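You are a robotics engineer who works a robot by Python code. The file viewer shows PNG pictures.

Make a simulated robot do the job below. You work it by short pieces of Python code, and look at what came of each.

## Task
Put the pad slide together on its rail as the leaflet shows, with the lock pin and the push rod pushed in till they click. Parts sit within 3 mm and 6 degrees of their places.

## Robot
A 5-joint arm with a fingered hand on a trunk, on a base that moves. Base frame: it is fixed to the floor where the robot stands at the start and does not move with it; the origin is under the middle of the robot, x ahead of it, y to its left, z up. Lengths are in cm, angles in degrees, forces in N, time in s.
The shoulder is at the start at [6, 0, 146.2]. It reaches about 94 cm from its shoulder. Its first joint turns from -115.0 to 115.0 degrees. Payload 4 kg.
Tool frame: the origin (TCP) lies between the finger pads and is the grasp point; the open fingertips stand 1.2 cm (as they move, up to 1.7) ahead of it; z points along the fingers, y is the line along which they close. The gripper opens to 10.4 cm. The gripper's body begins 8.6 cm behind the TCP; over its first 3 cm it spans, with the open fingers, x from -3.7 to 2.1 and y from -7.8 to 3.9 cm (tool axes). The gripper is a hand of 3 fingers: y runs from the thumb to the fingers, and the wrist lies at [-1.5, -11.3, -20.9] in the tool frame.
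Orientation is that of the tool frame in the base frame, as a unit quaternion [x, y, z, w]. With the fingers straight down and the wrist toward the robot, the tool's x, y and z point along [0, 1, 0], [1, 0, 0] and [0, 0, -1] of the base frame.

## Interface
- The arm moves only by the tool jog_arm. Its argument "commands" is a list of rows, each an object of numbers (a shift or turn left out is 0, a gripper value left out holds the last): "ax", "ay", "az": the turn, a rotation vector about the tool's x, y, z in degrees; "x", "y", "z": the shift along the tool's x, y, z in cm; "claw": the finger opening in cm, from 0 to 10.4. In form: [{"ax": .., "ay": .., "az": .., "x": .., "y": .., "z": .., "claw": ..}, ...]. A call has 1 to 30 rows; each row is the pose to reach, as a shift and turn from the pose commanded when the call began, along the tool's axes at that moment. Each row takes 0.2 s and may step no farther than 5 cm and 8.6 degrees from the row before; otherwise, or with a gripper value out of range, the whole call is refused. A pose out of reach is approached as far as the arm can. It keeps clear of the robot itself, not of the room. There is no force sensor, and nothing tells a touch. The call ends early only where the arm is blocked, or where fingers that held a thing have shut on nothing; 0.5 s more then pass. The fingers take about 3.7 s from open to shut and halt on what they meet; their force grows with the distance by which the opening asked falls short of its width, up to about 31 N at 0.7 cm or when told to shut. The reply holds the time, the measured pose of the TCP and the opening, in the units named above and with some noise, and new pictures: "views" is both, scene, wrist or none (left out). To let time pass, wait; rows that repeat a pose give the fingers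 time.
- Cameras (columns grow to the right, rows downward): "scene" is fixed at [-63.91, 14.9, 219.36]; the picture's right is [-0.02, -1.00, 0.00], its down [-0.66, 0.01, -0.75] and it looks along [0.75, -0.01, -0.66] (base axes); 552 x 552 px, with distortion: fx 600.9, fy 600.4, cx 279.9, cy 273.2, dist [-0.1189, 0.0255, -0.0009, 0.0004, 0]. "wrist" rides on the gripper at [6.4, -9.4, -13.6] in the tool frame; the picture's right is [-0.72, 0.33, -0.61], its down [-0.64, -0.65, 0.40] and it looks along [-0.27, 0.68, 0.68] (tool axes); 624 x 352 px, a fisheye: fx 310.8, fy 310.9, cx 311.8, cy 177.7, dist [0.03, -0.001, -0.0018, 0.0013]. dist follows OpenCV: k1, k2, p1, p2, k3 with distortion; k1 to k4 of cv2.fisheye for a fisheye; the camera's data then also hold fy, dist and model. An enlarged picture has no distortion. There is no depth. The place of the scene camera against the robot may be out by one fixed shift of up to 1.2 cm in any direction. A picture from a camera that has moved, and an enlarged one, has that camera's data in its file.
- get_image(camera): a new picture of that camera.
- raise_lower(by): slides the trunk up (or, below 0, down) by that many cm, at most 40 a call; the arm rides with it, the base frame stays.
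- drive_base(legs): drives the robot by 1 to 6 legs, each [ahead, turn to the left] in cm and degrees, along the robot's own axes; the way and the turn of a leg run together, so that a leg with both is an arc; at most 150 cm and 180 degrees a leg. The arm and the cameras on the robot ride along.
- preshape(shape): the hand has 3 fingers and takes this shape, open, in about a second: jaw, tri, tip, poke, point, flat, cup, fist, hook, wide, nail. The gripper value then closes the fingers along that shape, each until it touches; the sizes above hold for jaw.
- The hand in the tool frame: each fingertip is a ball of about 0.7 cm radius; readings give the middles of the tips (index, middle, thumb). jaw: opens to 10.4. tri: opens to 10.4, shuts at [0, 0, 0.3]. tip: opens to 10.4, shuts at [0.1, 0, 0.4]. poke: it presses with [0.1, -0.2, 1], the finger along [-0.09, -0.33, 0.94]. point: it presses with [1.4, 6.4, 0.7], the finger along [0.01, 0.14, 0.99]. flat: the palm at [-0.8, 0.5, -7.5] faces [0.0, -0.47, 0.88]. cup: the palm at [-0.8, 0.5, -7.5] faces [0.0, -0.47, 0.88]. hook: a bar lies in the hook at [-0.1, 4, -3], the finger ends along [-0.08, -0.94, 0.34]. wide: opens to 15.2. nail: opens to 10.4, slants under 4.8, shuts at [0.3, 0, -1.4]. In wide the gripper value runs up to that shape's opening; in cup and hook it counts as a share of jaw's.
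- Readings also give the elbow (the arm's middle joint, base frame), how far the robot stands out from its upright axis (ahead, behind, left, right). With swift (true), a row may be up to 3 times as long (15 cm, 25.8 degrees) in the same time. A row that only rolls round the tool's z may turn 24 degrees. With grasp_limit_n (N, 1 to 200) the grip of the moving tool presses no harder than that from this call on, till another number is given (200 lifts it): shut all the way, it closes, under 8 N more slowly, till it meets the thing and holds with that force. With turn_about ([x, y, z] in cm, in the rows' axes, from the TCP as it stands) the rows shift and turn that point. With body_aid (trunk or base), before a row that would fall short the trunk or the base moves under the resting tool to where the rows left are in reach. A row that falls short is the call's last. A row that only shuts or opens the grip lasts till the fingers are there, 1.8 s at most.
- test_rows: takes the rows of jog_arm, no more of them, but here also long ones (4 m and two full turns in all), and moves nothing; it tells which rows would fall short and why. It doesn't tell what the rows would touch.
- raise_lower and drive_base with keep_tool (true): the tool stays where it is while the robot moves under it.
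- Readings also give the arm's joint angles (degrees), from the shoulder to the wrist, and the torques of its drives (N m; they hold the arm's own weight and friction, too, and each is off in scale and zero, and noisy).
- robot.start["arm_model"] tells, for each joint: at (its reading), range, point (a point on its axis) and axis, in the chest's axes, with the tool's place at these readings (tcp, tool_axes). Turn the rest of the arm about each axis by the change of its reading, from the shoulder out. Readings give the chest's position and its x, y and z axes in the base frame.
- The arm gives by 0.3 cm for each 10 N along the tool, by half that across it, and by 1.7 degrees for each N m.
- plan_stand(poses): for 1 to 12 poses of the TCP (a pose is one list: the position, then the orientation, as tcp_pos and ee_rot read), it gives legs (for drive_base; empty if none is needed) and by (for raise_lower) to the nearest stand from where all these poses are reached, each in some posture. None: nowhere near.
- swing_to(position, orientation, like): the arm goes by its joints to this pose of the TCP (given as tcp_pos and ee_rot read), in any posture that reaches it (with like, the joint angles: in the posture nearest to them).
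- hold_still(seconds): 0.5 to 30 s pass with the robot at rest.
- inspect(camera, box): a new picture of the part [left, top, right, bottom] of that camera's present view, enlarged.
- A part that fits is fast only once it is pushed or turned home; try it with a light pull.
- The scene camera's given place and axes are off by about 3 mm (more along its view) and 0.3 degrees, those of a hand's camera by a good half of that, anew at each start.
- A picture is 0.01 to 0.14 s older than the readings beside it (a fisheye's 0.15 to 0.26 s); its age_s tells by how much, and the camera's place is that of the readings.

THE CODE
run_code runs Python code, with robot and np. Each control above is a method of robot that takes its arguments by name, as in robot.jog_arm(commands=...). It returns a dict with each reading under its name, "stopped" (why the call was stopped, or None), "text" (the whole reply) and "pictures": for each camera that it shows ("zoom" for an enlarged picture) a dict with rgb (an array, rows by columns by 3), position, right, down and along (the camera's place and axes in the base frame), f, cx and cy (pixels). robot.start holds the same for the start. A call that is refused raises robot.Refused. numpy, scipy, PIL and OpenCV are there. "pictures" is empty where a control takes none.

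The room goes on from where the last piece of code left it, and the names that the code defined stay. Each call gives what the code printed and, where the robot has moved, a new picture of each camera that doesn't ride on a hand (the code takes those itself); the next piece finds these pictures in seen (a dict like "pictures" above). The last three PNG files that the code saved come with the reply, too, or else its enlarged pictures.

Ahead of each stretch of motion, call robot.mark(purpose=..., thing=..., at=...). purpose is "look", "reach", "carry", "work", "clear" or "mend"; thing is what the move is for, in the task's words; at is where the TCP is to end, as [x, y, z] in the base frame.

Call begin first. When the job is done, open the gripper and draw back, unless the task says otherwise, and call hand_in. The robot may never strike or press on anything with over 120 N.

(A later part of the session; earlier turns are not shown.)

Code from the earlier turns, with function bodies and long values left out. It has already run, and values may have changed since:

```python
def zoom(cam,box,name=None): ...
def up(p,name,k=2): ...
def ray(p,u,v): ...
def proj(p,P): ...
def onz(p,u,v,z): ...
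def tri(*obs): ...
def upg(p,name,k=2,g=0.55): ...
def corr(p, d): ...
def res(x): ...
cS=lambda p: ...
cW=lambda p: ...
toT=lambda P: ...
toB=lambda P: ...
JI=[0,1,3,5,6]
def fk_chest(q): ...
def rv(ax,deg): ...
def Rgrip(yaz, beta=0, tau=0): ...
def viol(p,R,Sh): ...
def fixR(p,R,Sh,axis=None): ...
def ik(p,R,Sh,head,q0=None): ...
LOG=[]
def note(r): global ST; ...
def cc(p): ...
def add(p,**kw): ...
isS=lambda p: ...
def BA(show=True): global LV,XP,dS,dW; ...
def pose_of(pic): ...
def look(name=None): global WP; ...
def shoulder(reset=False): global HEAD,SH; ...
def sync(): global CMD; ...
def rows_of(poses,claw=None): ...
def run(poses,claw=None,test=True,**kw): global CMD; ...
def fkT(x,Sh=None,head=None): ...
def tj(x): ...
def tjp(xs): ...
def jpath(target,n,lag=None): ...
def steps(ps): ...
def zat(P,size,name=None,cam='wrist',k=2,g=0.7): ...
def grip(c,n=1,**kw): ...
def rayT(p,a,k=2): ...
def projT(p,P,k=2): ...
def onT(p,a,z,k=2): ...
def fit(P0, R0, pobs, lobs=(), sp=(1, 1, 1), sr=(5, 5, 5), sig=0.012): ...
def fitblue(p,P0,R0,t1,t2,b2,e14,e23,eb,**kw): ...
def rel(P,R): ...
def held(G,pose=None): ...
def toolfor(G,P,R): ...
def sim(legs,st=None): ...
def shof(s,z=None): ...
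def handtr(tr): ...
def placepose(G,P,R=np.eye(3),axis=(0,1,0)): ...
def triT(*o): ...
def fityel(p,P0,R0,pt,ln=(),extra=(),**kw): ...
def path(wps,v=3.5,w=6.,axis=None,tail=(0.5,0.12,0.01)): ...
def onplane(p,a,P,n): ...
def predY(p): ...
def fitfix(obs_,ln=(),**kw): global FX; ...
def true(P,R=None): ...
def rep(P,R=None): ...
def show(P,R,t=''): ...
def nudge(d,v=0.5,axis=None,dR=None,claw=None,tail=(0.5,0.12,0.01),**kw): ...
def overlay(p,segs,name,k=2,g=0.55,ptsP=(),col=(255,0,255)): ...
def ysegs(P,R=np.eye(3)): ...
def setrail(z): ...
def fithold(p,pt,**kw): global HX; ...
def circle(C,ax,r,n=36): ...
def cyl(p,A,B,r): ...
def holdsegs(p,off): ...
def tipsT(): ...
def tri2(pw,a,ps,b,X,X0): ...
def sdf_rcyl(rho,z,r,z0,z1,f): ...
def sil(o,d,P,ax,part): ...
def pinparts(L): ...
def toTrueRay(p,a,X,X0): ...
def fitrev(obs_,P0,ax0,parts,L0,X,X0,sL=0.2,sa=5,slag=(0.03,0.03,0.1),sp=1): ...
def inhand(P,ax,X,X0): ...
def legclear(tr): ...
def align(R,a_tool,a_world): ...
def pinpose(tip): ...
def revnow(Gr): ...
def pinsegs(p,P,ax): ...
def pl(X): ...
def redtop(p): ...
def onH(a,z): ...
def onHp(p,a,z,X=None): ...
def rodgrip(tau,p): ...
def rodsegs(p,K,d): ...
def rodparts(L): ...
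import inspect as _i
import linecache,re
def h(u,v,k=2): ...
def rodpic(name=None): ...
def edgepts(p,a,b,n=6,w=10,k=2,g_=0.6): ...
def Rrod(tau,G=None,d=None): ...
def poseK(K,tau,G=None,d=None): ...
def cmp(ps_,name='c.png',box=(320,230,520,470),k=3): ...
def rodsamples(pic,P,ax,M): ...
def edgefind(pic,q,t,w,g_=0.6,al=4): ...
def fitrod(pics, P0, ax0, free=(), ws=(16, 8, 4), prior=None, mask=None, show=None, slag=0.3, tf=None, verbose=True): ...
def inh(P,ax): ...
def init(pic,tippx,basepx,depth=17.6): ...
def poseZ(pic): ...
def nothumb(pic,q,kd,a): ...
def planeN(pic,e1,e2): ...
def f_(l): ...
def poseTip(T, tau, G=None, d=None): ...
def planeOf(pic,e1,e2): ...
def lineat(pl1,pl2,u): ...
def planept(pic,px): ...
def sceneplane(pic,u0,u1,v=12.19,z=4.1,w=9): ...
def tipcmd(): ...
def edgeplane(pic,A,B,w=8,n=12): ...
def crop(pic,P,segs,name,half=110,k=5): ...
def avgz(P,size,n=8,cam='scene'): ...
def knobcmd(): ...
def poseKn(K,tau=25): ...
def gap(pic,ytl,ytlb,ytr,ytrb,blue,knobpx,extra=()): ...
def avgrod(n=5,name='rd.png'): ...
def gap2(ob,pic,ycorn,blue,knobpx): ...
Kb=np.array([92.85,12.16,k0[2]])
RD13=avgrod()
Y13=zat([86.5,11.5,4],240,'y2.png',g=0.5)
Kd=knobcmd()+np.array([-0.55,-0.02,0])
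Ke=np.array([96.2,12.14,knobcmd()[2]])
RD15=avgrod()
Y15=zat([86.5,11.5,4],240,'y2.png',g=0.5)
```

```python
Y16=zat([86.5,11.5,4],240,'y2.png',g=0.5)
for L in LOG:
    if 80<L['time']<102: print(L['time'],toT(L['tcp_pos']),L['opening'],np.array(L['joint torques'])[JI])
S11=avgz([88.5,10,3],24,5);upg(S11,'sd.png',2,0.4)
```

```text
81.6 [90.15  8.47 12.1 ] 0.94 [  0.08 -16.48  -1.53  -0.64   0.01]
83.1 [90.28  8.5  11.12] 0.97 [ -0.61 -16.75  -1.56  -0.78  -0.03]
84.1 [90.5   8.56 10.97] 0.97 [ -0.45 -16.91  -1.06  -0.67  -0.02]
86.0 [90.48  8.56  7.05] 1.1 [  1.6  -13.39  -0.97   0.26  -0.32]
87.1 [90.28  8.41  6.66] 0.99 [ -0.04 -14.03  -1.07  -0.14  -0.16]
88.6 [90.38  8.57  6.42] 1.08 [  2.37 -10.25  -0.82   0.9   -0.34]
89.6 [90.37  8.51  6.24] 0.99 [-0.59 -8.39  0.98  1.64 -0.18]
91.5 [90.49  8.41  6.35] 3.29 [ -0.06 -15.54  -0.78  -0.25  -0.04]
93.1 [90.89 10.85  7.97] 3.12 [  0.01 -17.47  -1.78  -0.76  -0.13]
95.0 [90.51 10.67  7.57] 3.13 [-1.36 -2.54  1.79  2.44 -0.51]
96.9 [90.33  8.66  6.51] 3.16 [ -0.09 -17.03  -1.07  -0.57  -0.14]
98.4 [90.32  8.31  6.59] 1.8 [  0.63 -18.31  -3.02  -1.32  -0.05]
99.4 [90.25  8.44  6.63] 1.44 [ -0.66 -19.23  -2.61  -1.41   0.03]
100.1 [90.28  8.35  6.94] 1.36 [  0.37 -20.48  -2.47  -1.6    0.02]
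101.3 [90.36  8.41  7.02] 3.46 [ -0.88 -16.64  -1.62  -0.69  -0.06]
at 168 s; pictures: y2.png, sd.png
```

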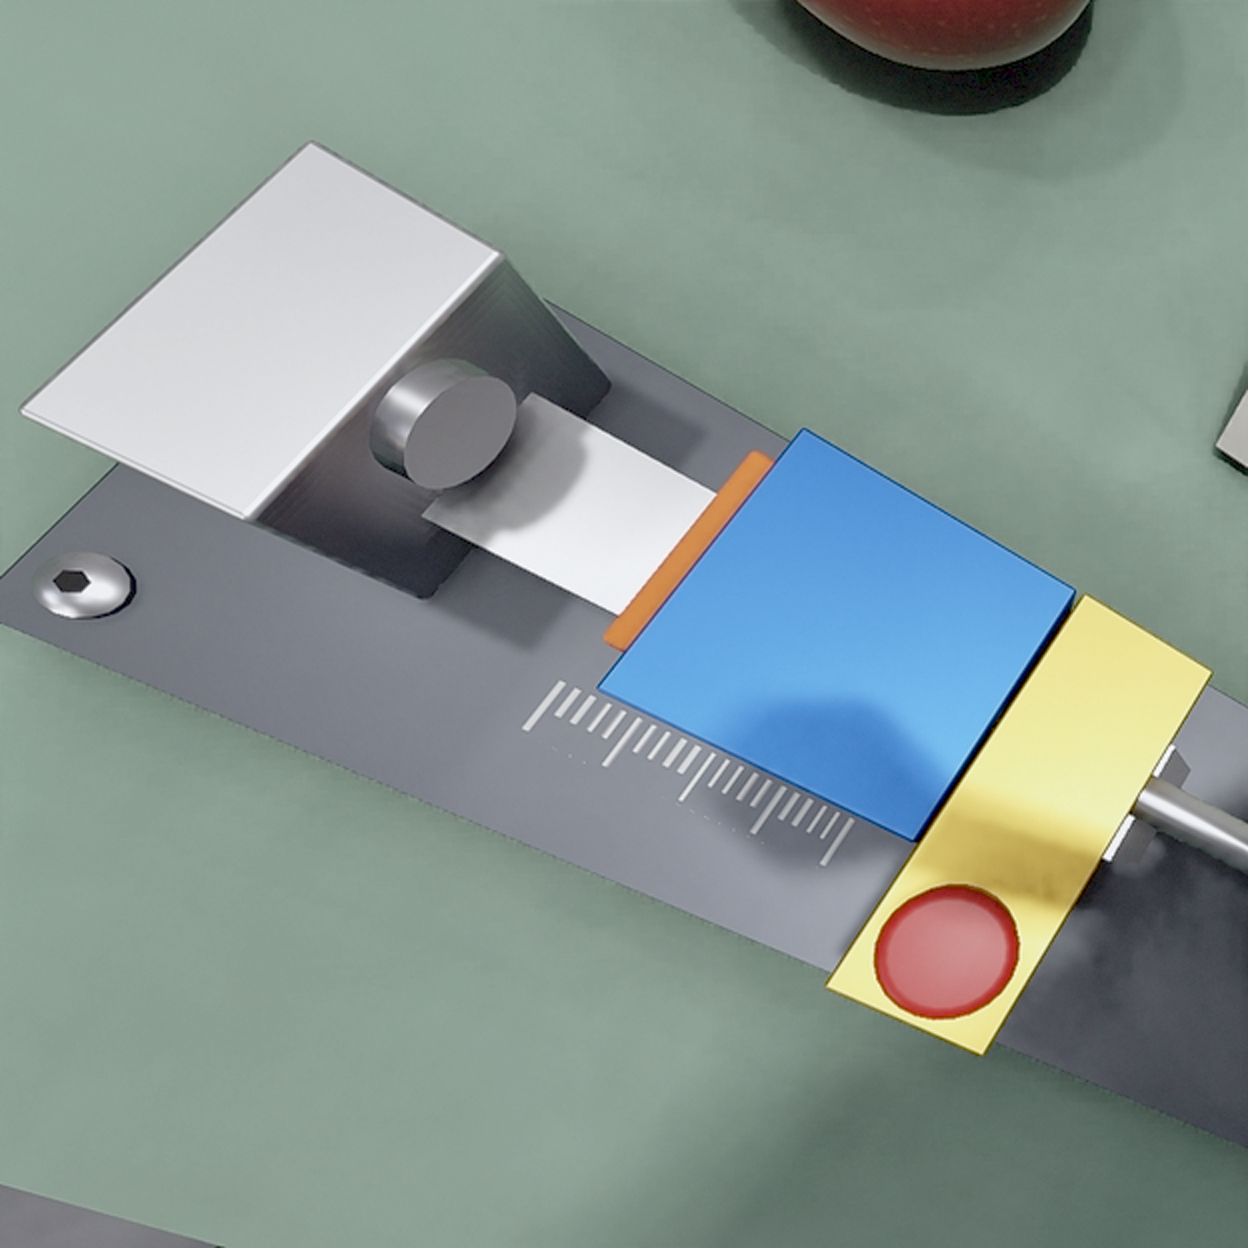

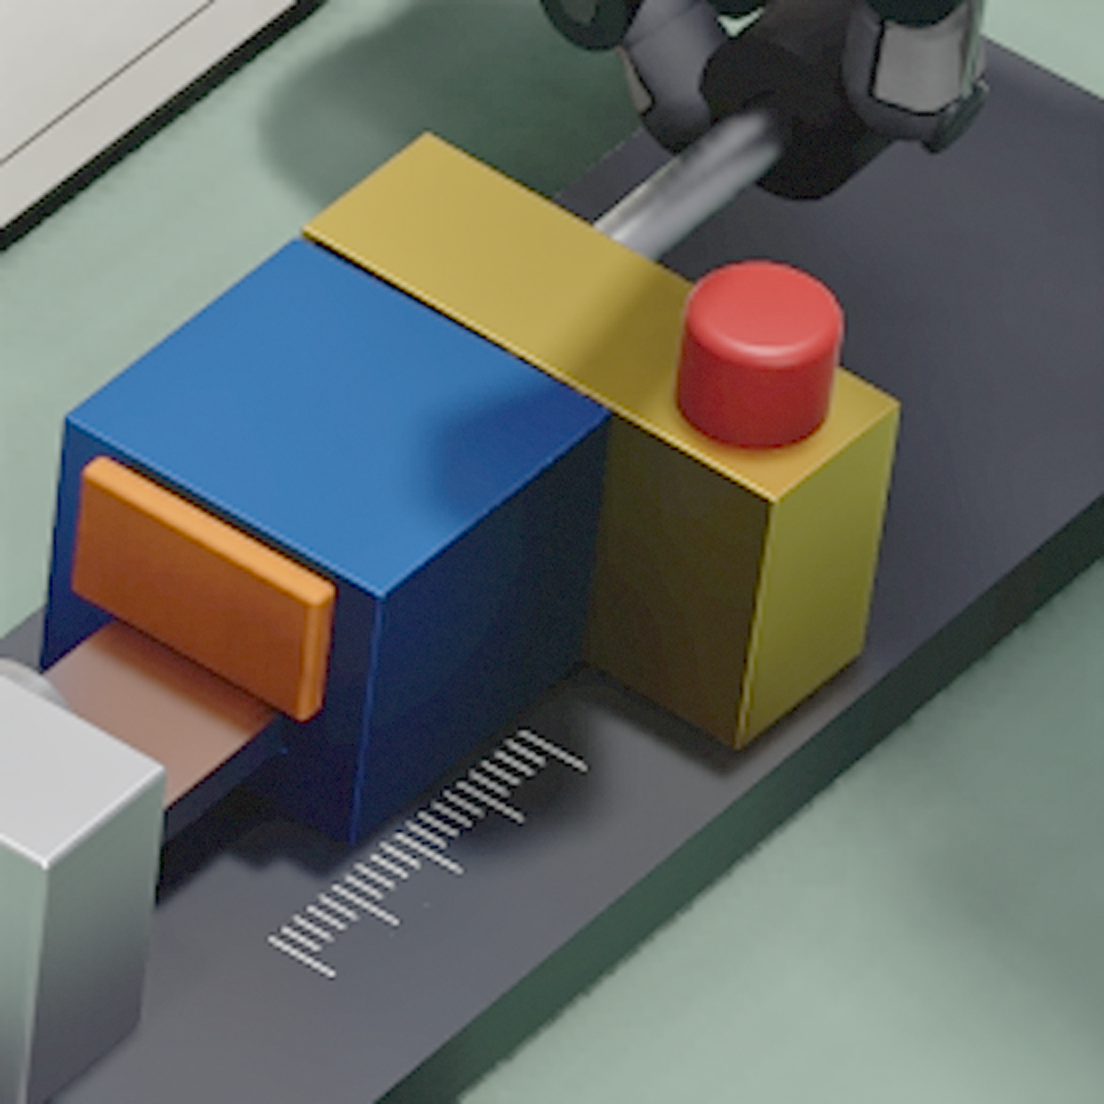

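```python
kz=knobcmd()[2]
robot.mark(purpose='mend',thing='push rod',at=toB(poseKn(np.array([98.6,12.14,kz]))[0]).round(1).tolist())
r=run(path([poseKn(np.array([98.6,12.13,kz]))[:2]],v=0.7,tail=(0.5,0.1)))
robot.mark(purpose='work',thing='push rod',at=toB(poseKn(Kb)[0]).round(1).tolist())
r=run(path([poseKn(np.array([96.15,12.13,kz]))[:2]],v=0.6,tail=(0.6,0.2,0.01)));print(ST['fingertips'])
RD17=avgrod();Y17=zat([86.5,11.5,4],240,'y2.png',g=0.5)
```

```text
t 168.8 stop None tcpT [98.95 11.46  4.65] open 1.35 base [ 90.14 -39.04] 29.36 q [-54.5  69.8  94.6   3.6   4.5] tq [  0.26 -19.17  -3.64  -0.25  -0.08]
rows 5 meas [98.91 11.73  4.68] err [-0.04  0.17  0.06] [ 0.07  0.   -0.24]
t 170.6 stop None tcpT [96.59 11.58  4.55] open 1.35 base [ 90.14 -39.05] 29.36 q [-57.1  69.8  94.9   3.4   7.2] tq [  0.09 -19.57  -3.44  -0.13  -0.05]
rows 7 meas [96.42 11.7   4.84] err [-0.09  0.14  0.22] [ 0.04 -0.03 -0.23]
[[0.65, 1.82, 0.5], [-1.13, 1.01, 0.17], [-0.05, -1.01, 0.19]]
at 171 s; pictures: scene, rd.png, y2.png
```

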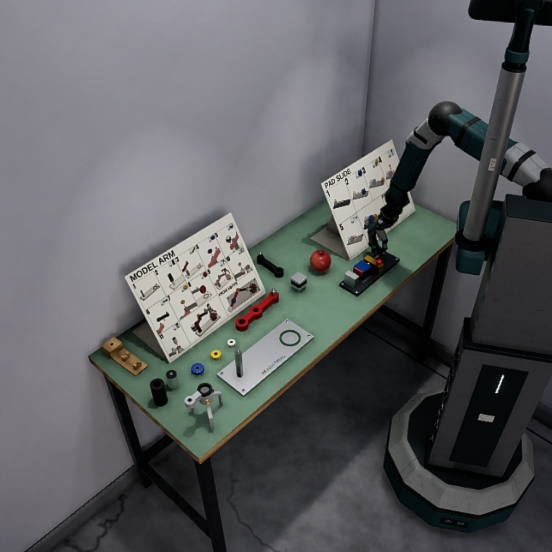

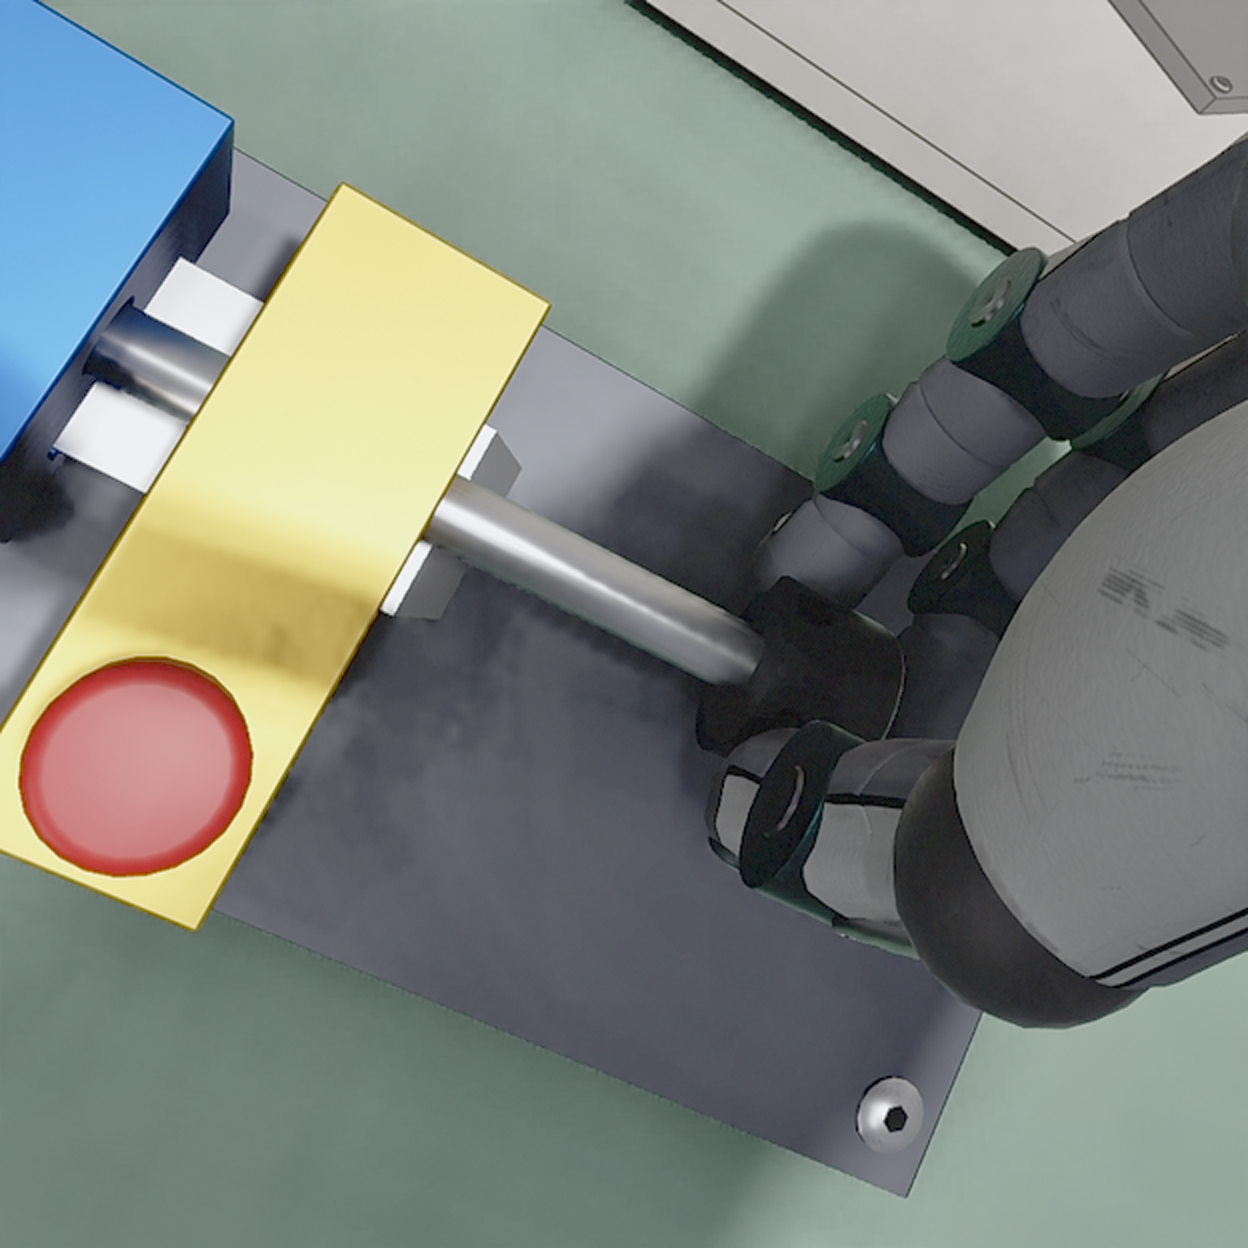

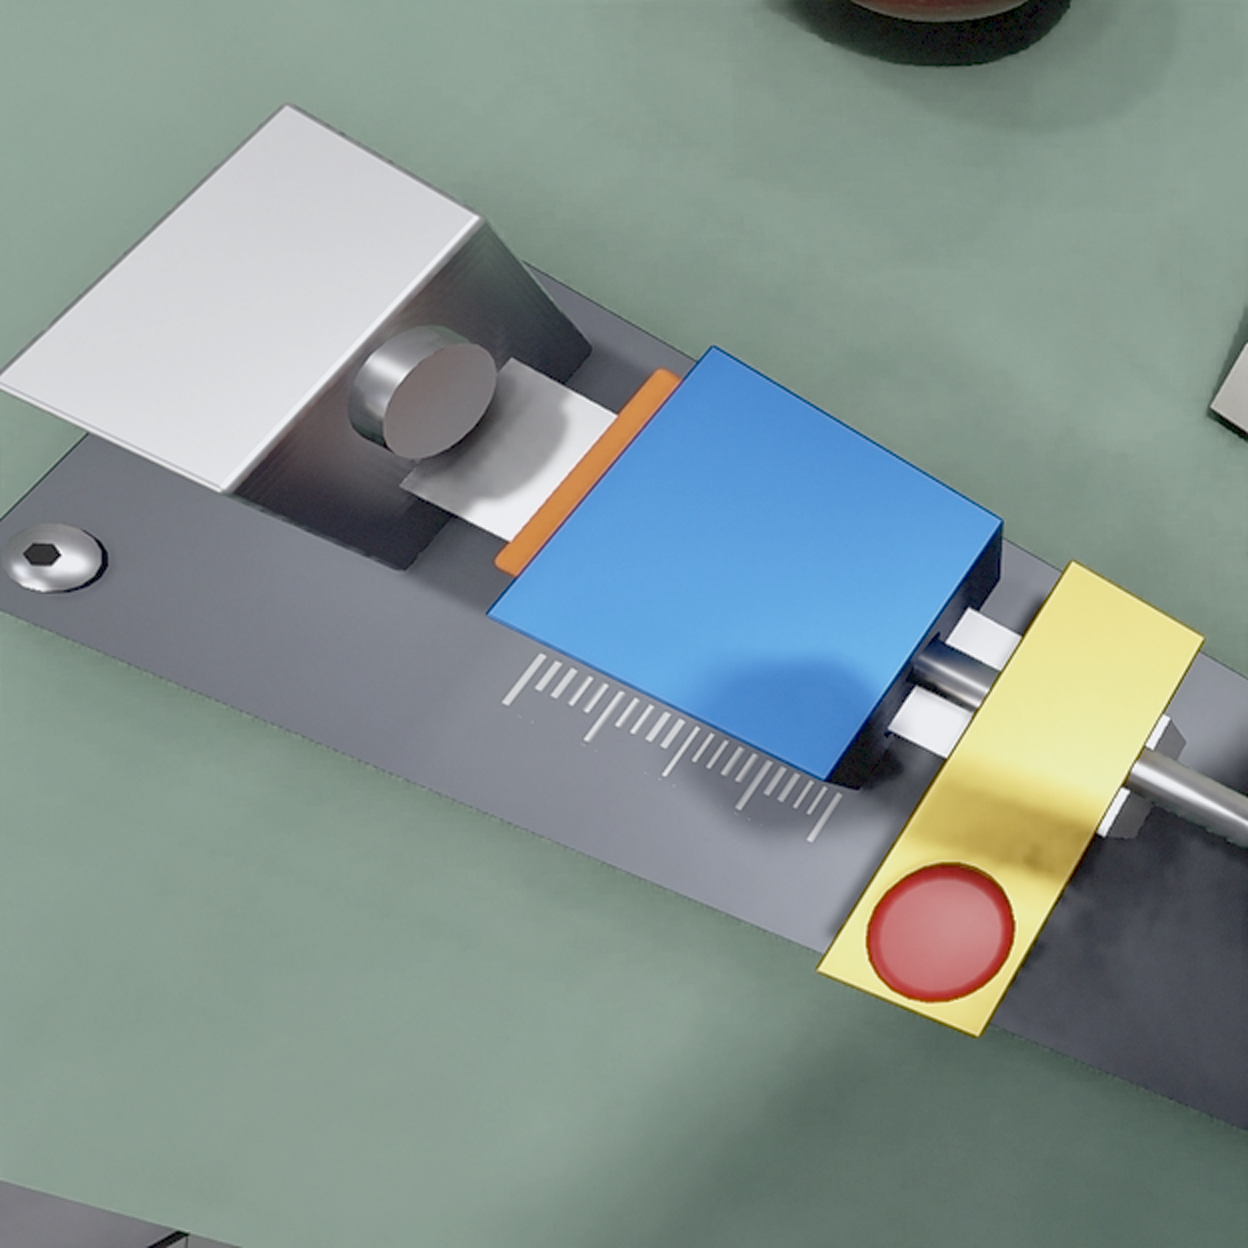

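```python
gap2([(Y17,'o0',(505,704)),(Y17,'o20',(810,840)),(Y17,'i20',(839,795)),(Y17,'o10',(665,775)),(Y17,'anvTFR',(227,492)),(Y17,'anvTBR',(485,219)),(RD17,'screwFR',(896,1119)),(RD17,'pFR',(907,1197))],RD17,[(343,182),(552,304),(-60,830),(196,931)],[(234,120)],[(698,715),(759,598)])
Z2=avgz([87.9,12.1,4.2],45,6,cam='wrist');upg(Z2,'z1.png',2,0.4)
S12=avgz([88.5,10,3],24,5);upg(S12,'sd.png',2,0.4)
```

```text
fit [91.98 12.27  1.26] rpy [-0.25 -0.12 -0.21] maxres 1.8 sd [0.01 0.   0.01 0.11 0.1  0.03]
 offset [-0.02  0.11 -0.03]
yellow [[88.98, 14.42], [91.36, 14.42], [88.99, 7.49], [91.34, 7.53]] yaw -0.0
blue back [array([87.83, 14.41,  5.27])]
knob front [95.34 95.34] distance to blue [7.51 7.51]
at 171 s; pictures: z1.png, sd.png
```

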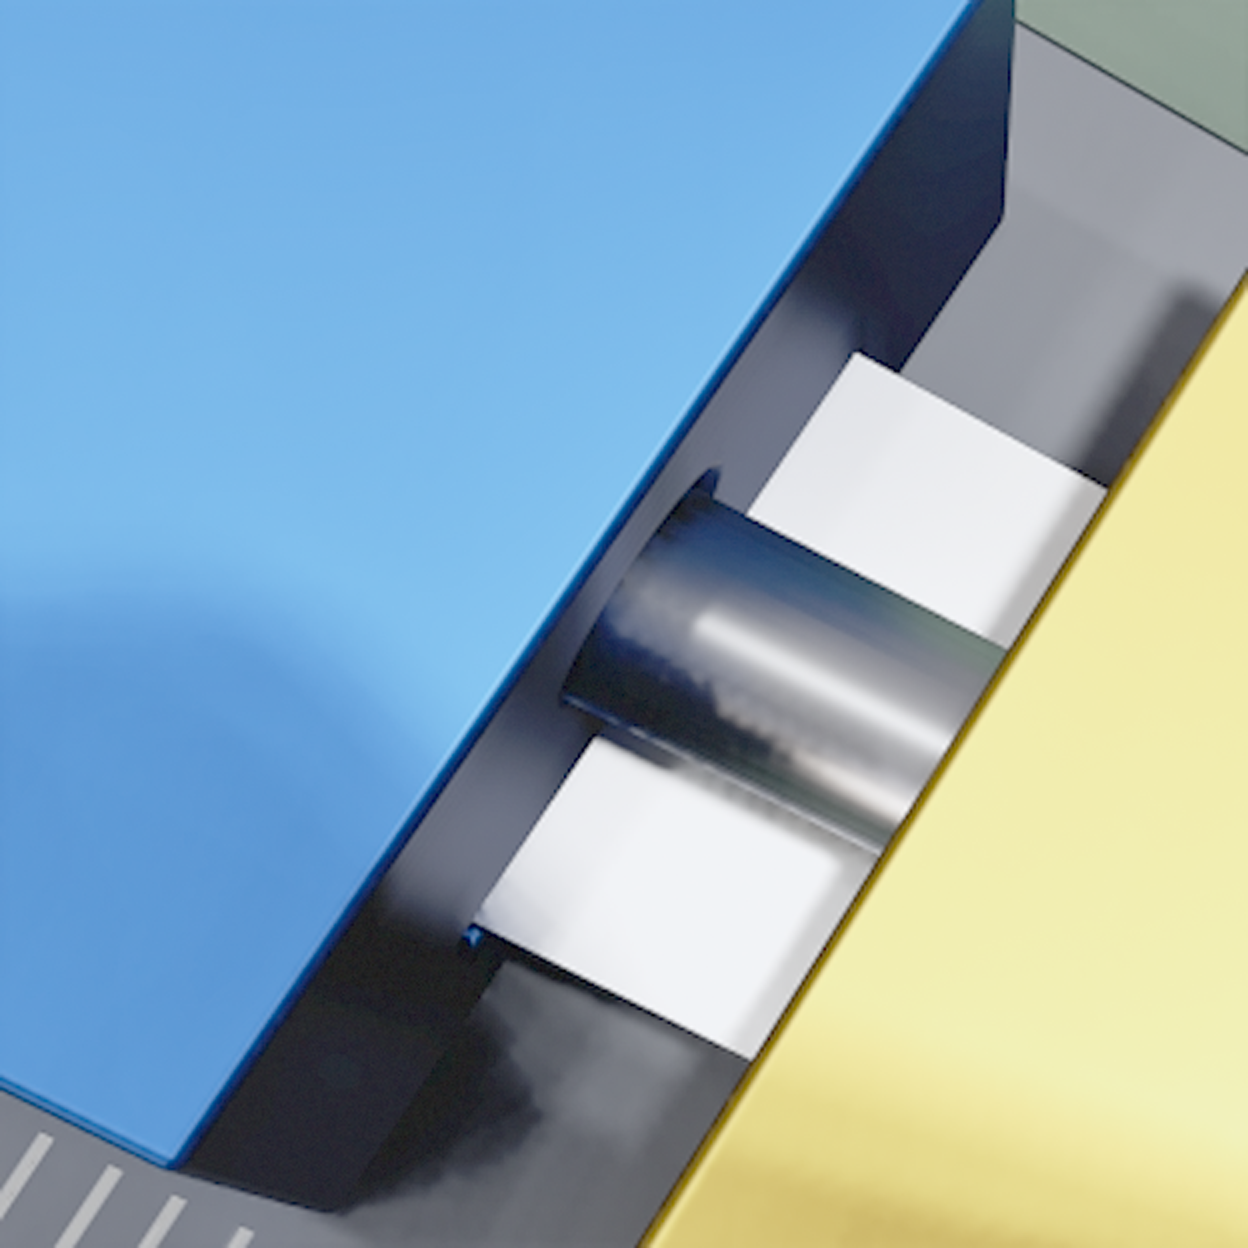

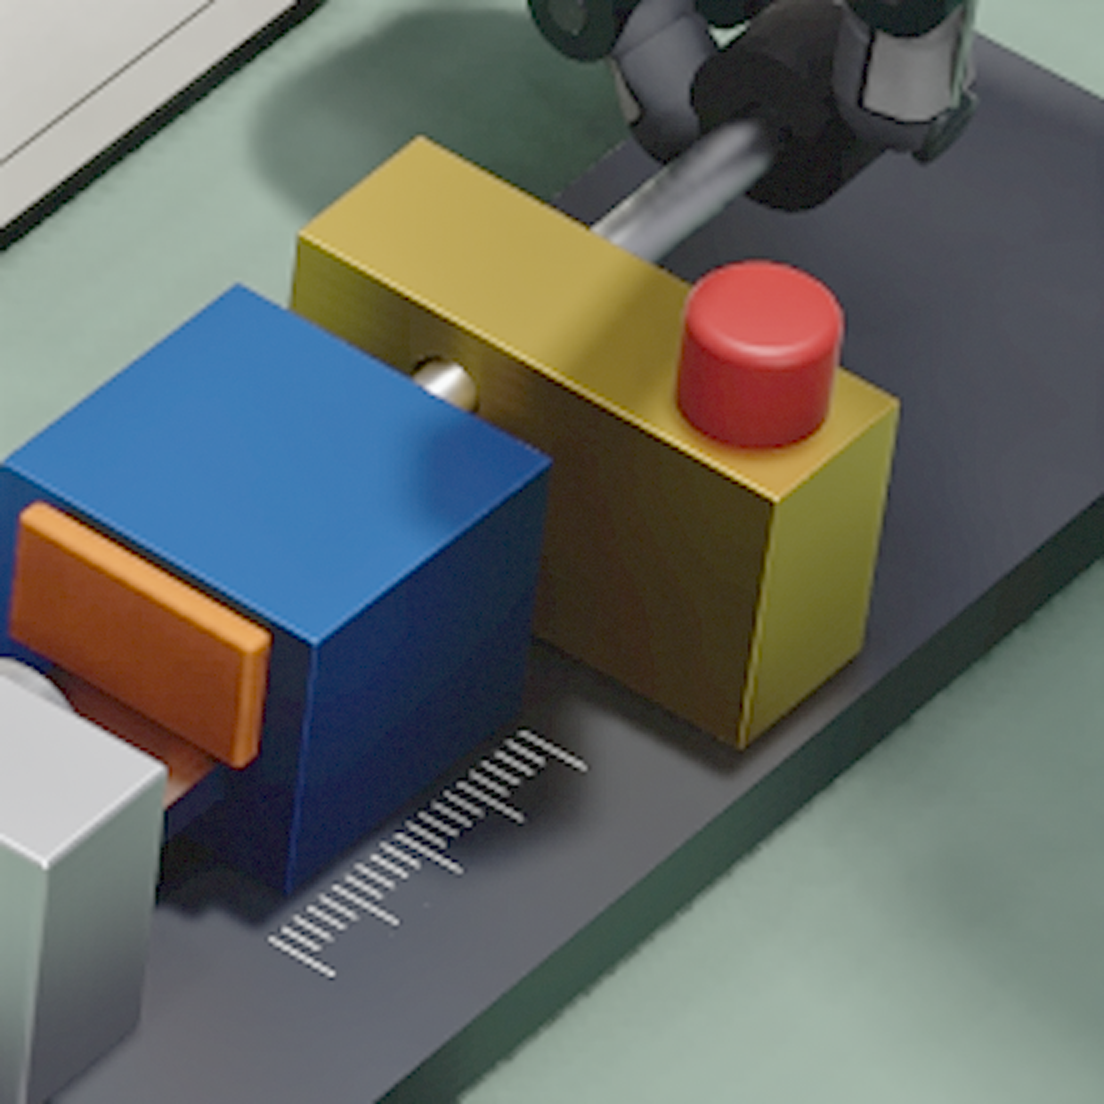

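```python
r=run(path([poseKn(np.array([93.25,12.10,kz]))[:2]],v=0.55,tail=(0.6,0.2,0.01)));print(ST['fingertips'])
RD18=avgrod();Y18=zat([86.5,11.5,4],240,'y2.png',g=0.5)
```

```text
t 172.5 stop None tcpT [93.62 11.47  4.56] open 1.35 base [ 90.14 -39.05] 29.36 q [-60.4  69.7  95.3   3.1  10.6] tq [ -1.28 -19.07  -3.14  -0.08  -0.08]
rows 8 meas [93.6  11.53  4.74] err [-0.02 -0.    0.13] [ 0.06 -0.01 -0.2 ]
[[0.65, 1.82, 0.5], [-1.13, 1.01, 0.17], [-0.05, -1.01, 0.19]]
at 173 s; pictures: scene, rd.png, y2.png
```

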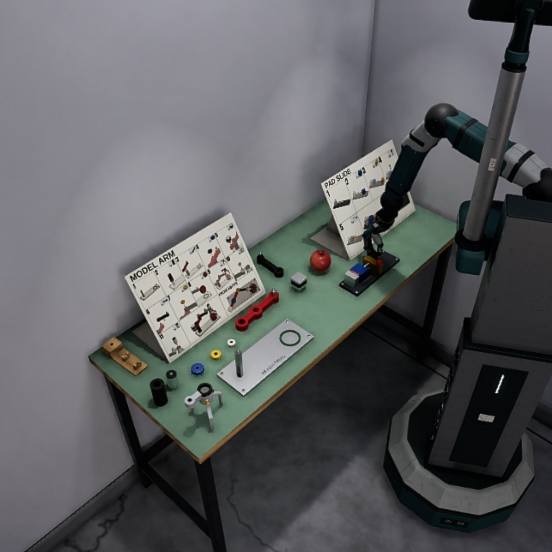

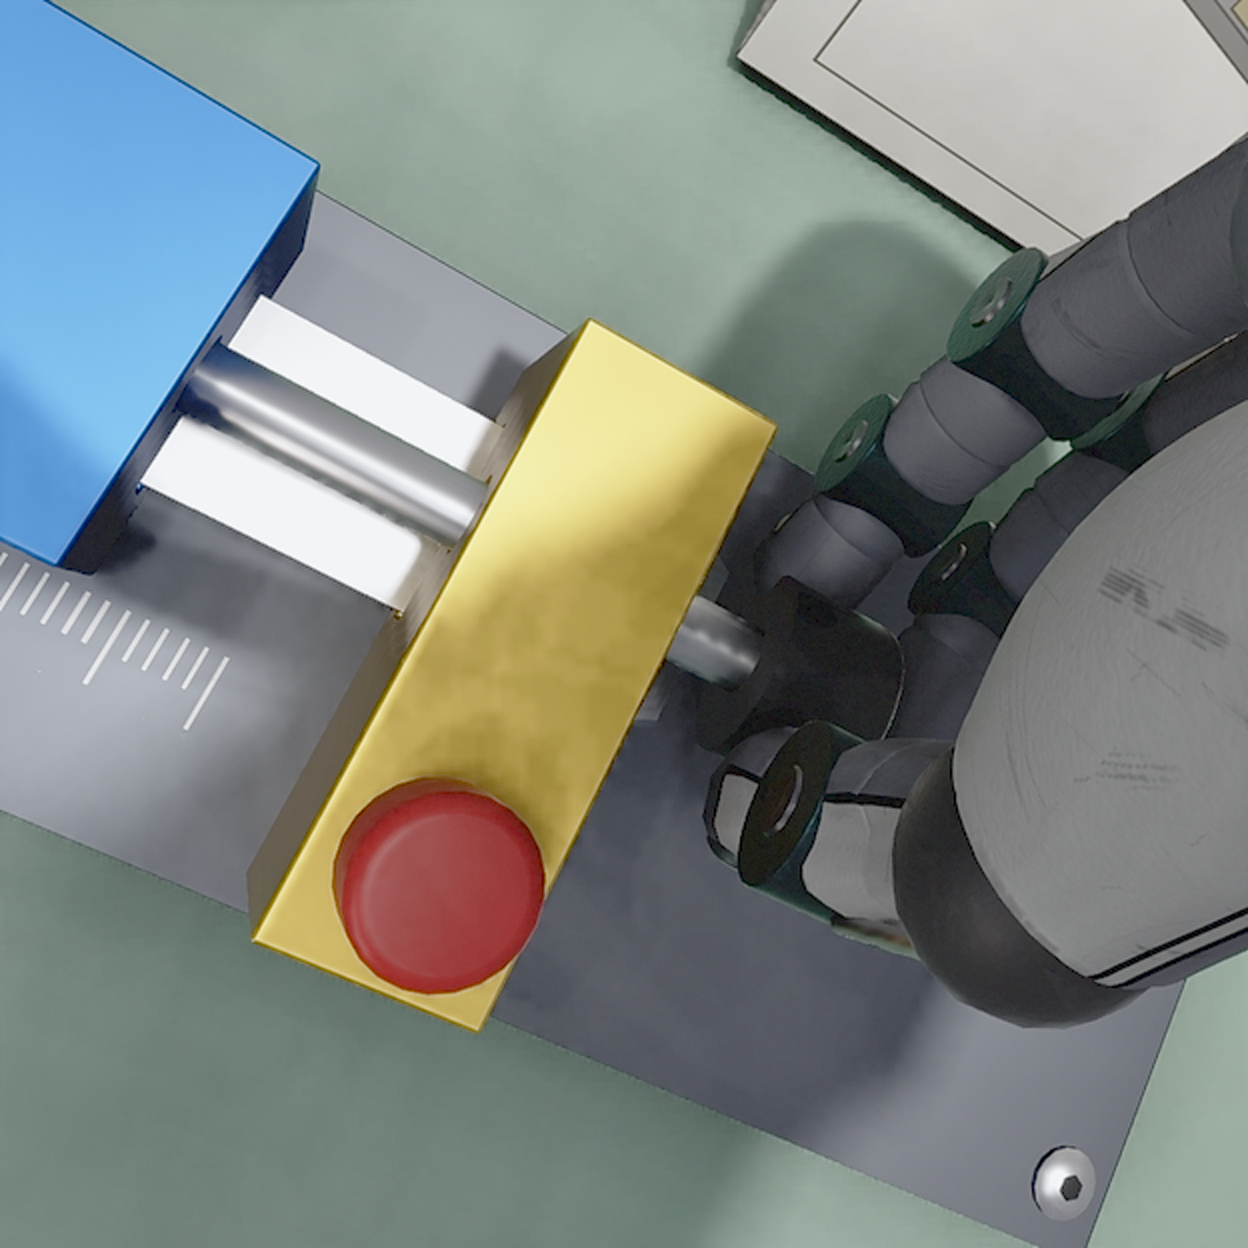

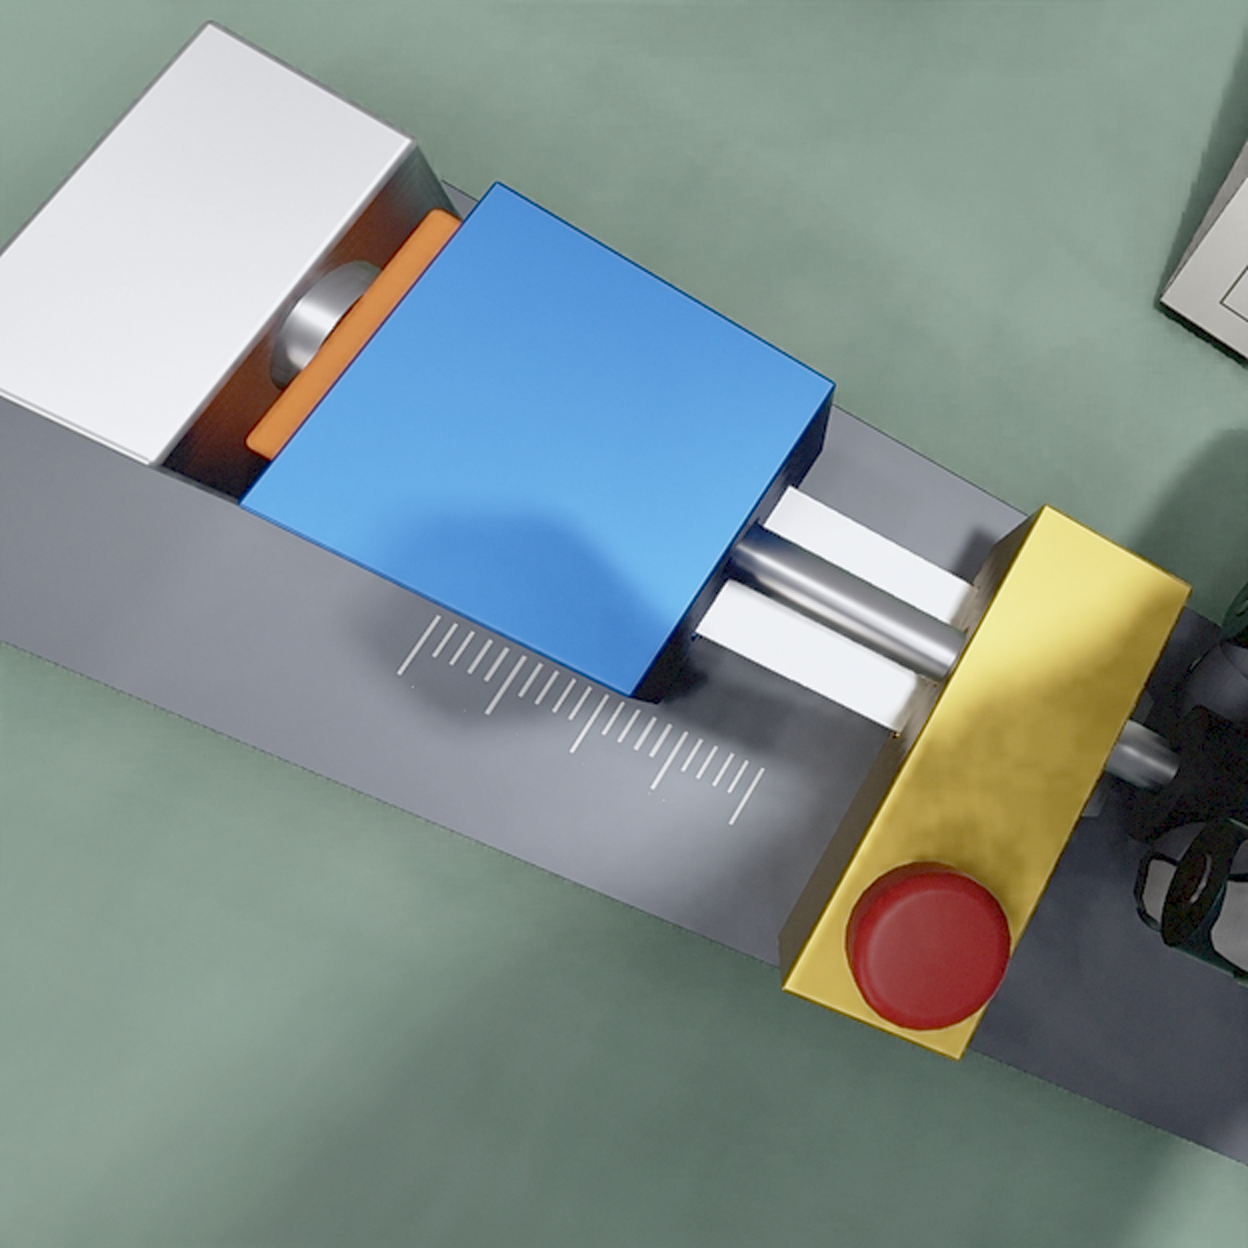

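```python
robot.mark(purpose='mend',thing='push rod',at=toB(poseKn(np.array([93.95,12.14,kz]))[0]).round(1).tolist())
r=run(path([poseKn(np.array([94.0,12.14,kz]))[:2]],v=0.55,tail=(0.4,0.01)));print(ST['fingertips'])
RD19=avgrod();Y19=zat([86.5,11.5,4],240,'y2.png',g=0.5)
```

```text
t 173.4 stop None tcpT [94.42 11.55  4.59] open 1.35 base [ 90.14 -39.04] 29.36 q [-59.6  69.7  95.2   3.2   9.8] tq [ -0.57 -19.62  -3.72  -0.18  -0.13]
rows 4 meas [94.34 11.54  4.76] err [-0.03 -0.03  0.14] [ 0.04  0.05 -0.27]
[[0.65, 1.82, 0.5], [-1.13, 1.01, 0.17], [-0.05, -1.01, 0.19]]
at 173 s; pictures: scene, rd.png, y2.png
```

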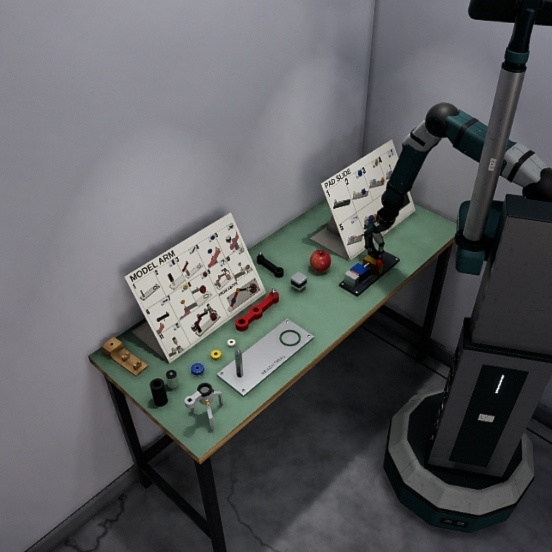

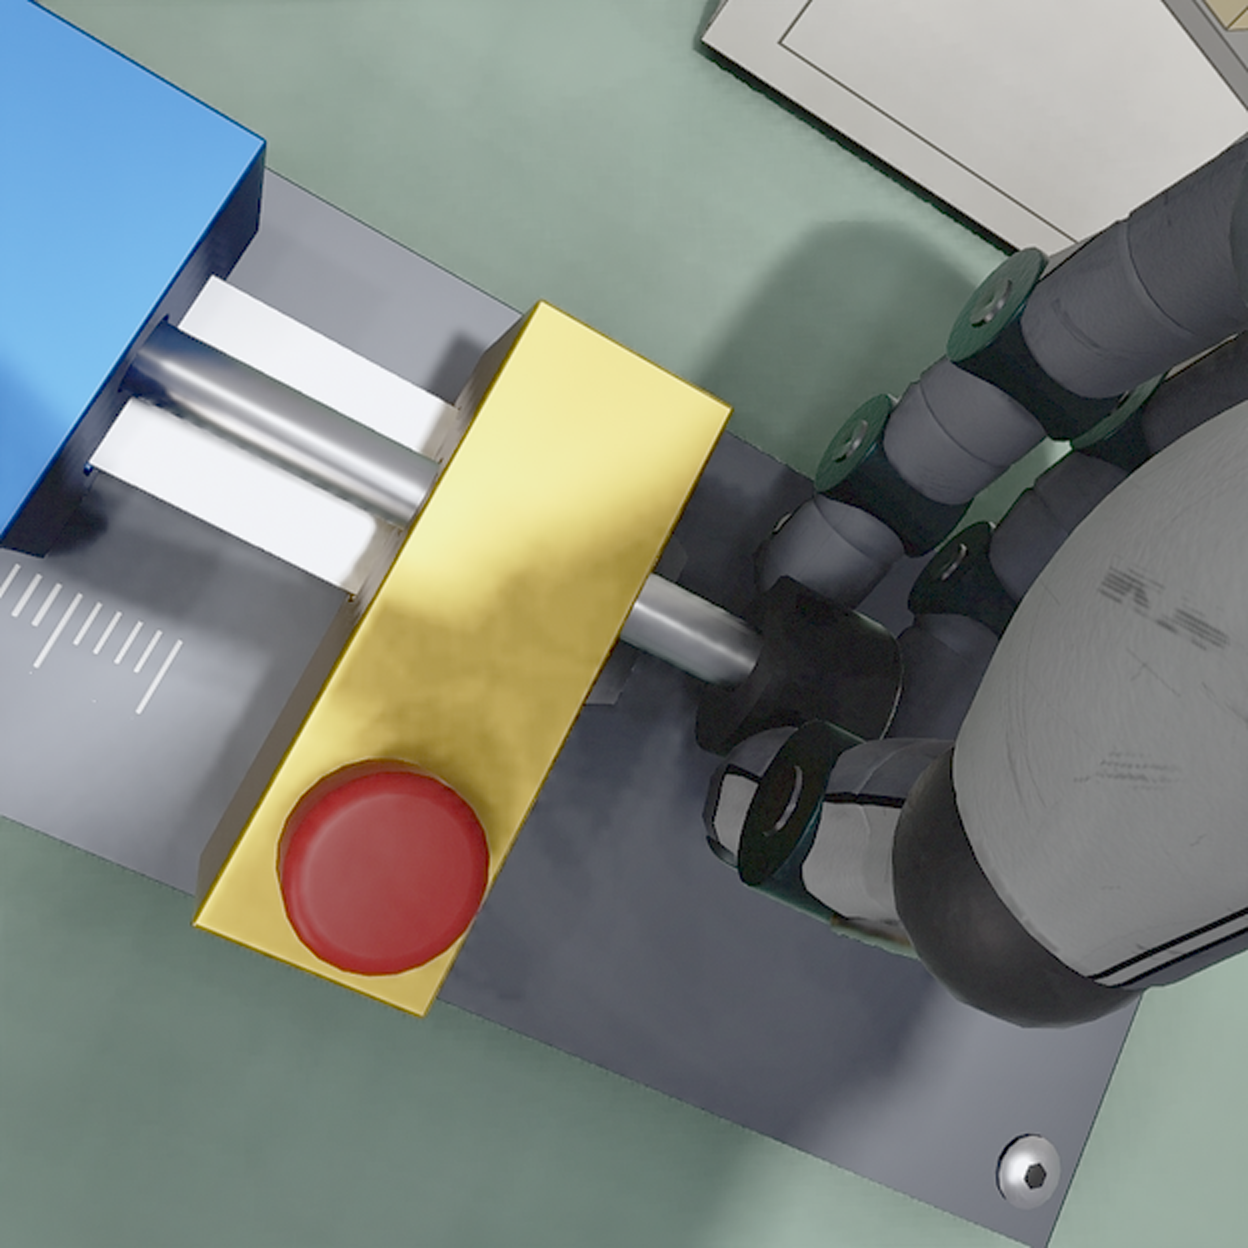

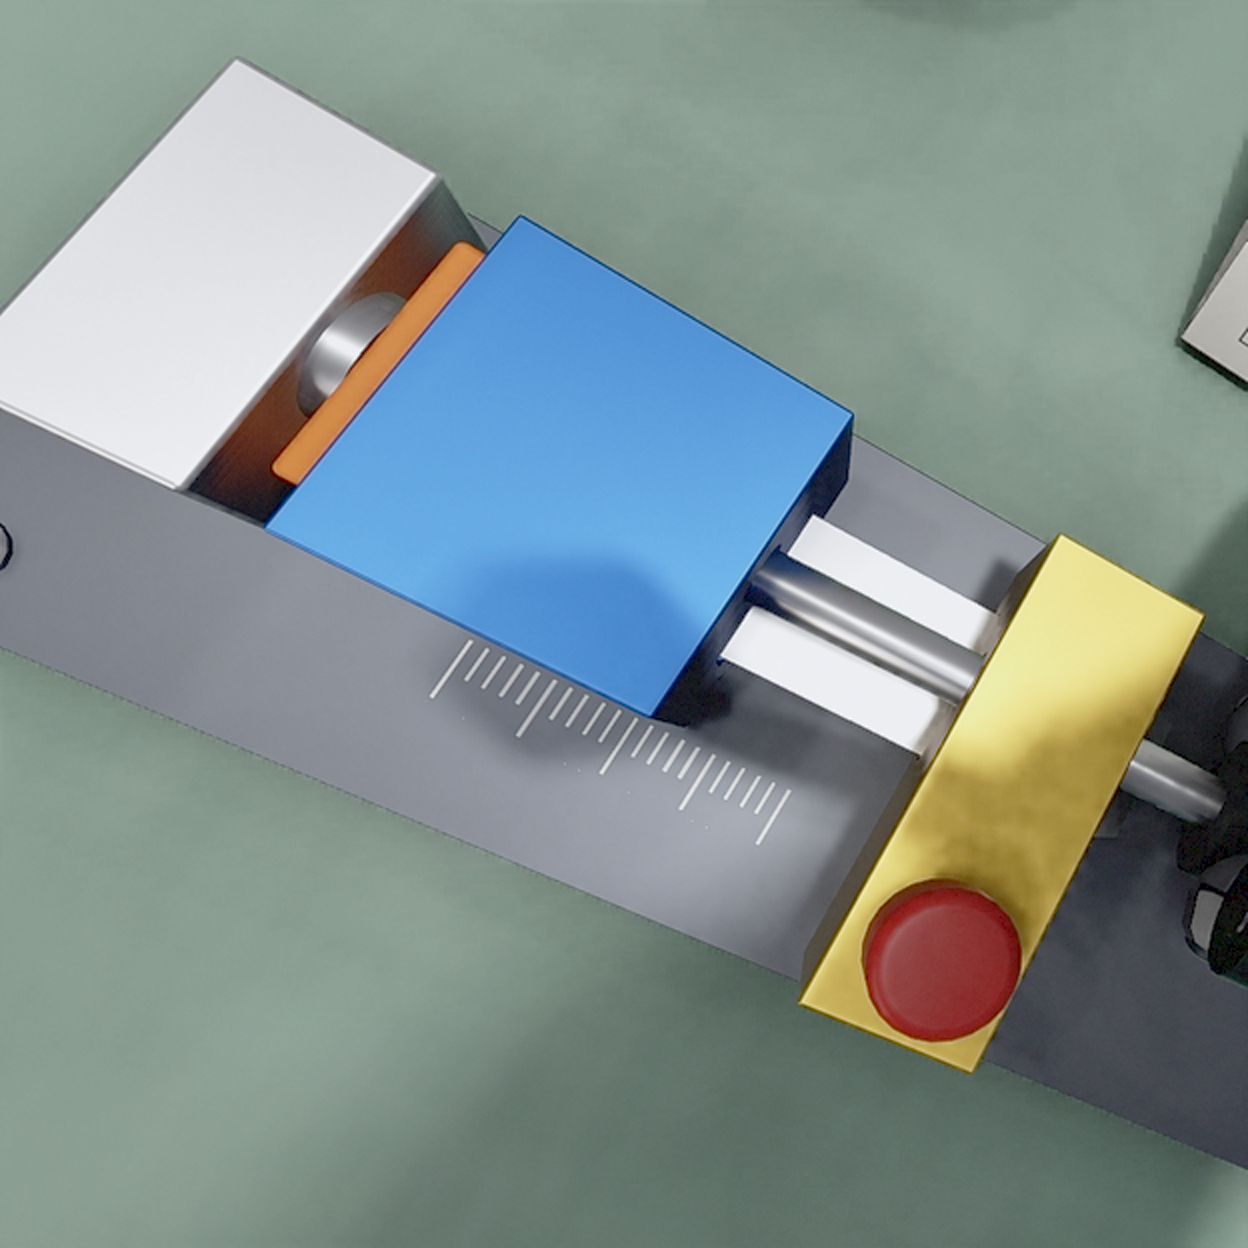

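```python
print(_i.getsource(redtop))
print([redtop(zat([90,9.5,5.5],32,cam='scene')) for i in range(3)])
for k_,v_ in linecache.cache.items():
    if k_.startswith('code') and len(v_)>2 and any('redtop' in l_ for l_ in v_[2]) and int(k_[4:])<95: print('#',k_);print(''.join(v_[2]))
```

```text
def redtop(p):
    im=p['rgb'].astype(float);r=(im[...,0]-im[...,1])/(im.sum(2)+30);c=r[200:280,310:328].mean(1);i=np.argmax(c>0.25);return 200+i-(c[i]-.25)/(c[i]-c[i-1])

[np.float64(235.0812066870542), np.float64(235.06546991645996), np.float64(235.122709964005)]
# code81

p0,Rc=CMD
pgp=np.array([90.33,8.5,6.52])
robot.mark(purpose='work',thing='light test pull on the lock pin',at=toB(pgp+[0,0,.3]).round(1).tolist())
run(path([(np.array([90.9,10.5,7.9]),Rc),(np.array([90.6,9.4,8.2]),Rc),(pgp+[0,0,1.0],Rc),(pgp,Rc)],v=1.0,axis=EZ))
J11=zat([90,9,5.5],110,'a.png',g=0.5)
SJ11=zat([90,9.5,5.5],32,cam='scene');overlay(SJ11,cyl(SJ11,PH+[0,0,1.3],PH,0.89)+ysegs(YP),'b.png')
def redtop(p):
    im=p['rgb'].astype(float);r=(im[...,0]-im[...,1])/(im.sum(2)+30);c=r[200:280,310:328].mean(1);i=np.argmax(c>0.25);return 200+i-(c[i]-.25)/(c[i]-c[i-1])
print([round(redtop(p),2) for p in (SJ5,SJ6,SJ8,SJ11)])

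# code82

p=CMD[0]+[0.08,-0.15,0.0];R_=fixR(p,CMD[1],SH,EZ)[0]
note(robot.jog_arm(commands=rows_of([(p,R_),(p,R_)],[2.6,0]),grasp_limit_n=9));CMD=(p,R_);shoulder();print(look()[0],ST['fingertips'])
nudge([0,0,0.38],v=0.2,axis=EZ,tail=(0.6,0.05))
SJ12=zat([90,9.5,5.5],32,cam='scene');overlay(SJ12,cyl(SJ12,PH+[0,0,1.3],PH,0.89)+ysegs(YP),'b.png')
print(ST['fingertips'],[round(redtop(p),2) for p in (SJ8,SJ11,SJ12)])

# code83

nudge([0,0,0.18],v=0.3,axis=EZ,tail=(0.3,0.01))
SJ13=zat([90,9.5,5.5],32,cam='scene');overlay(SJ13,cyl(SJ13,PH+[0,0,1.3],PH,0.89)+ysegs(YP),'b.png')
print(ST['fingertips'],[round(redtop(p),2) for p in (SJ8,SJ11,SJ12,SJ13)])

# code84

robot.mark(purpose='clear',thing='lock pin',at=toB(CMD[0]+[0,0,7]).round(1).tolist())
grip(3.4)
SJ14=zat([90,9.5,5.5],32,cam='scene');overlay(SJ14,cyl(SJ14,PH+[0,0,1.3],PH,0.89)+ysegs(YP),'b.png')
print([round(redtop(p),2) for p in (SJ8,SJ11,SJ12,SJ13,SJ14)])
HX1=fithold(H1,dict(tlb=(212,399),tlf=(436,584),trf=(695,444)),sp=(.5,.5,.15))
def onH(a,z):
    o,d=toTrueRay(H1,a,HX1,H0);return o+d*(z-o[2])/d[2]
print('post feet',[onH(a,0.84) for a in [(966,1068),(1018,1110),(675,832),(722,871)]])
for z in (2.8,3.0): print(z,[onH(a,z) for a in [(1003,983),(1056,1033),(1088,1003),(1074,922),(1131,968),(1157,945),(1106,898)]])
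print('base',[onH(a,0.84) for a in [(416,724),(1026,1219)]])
at 173 s; pictures: 580_zoom.png, 581_zoom.png, 582_zoom.png
```

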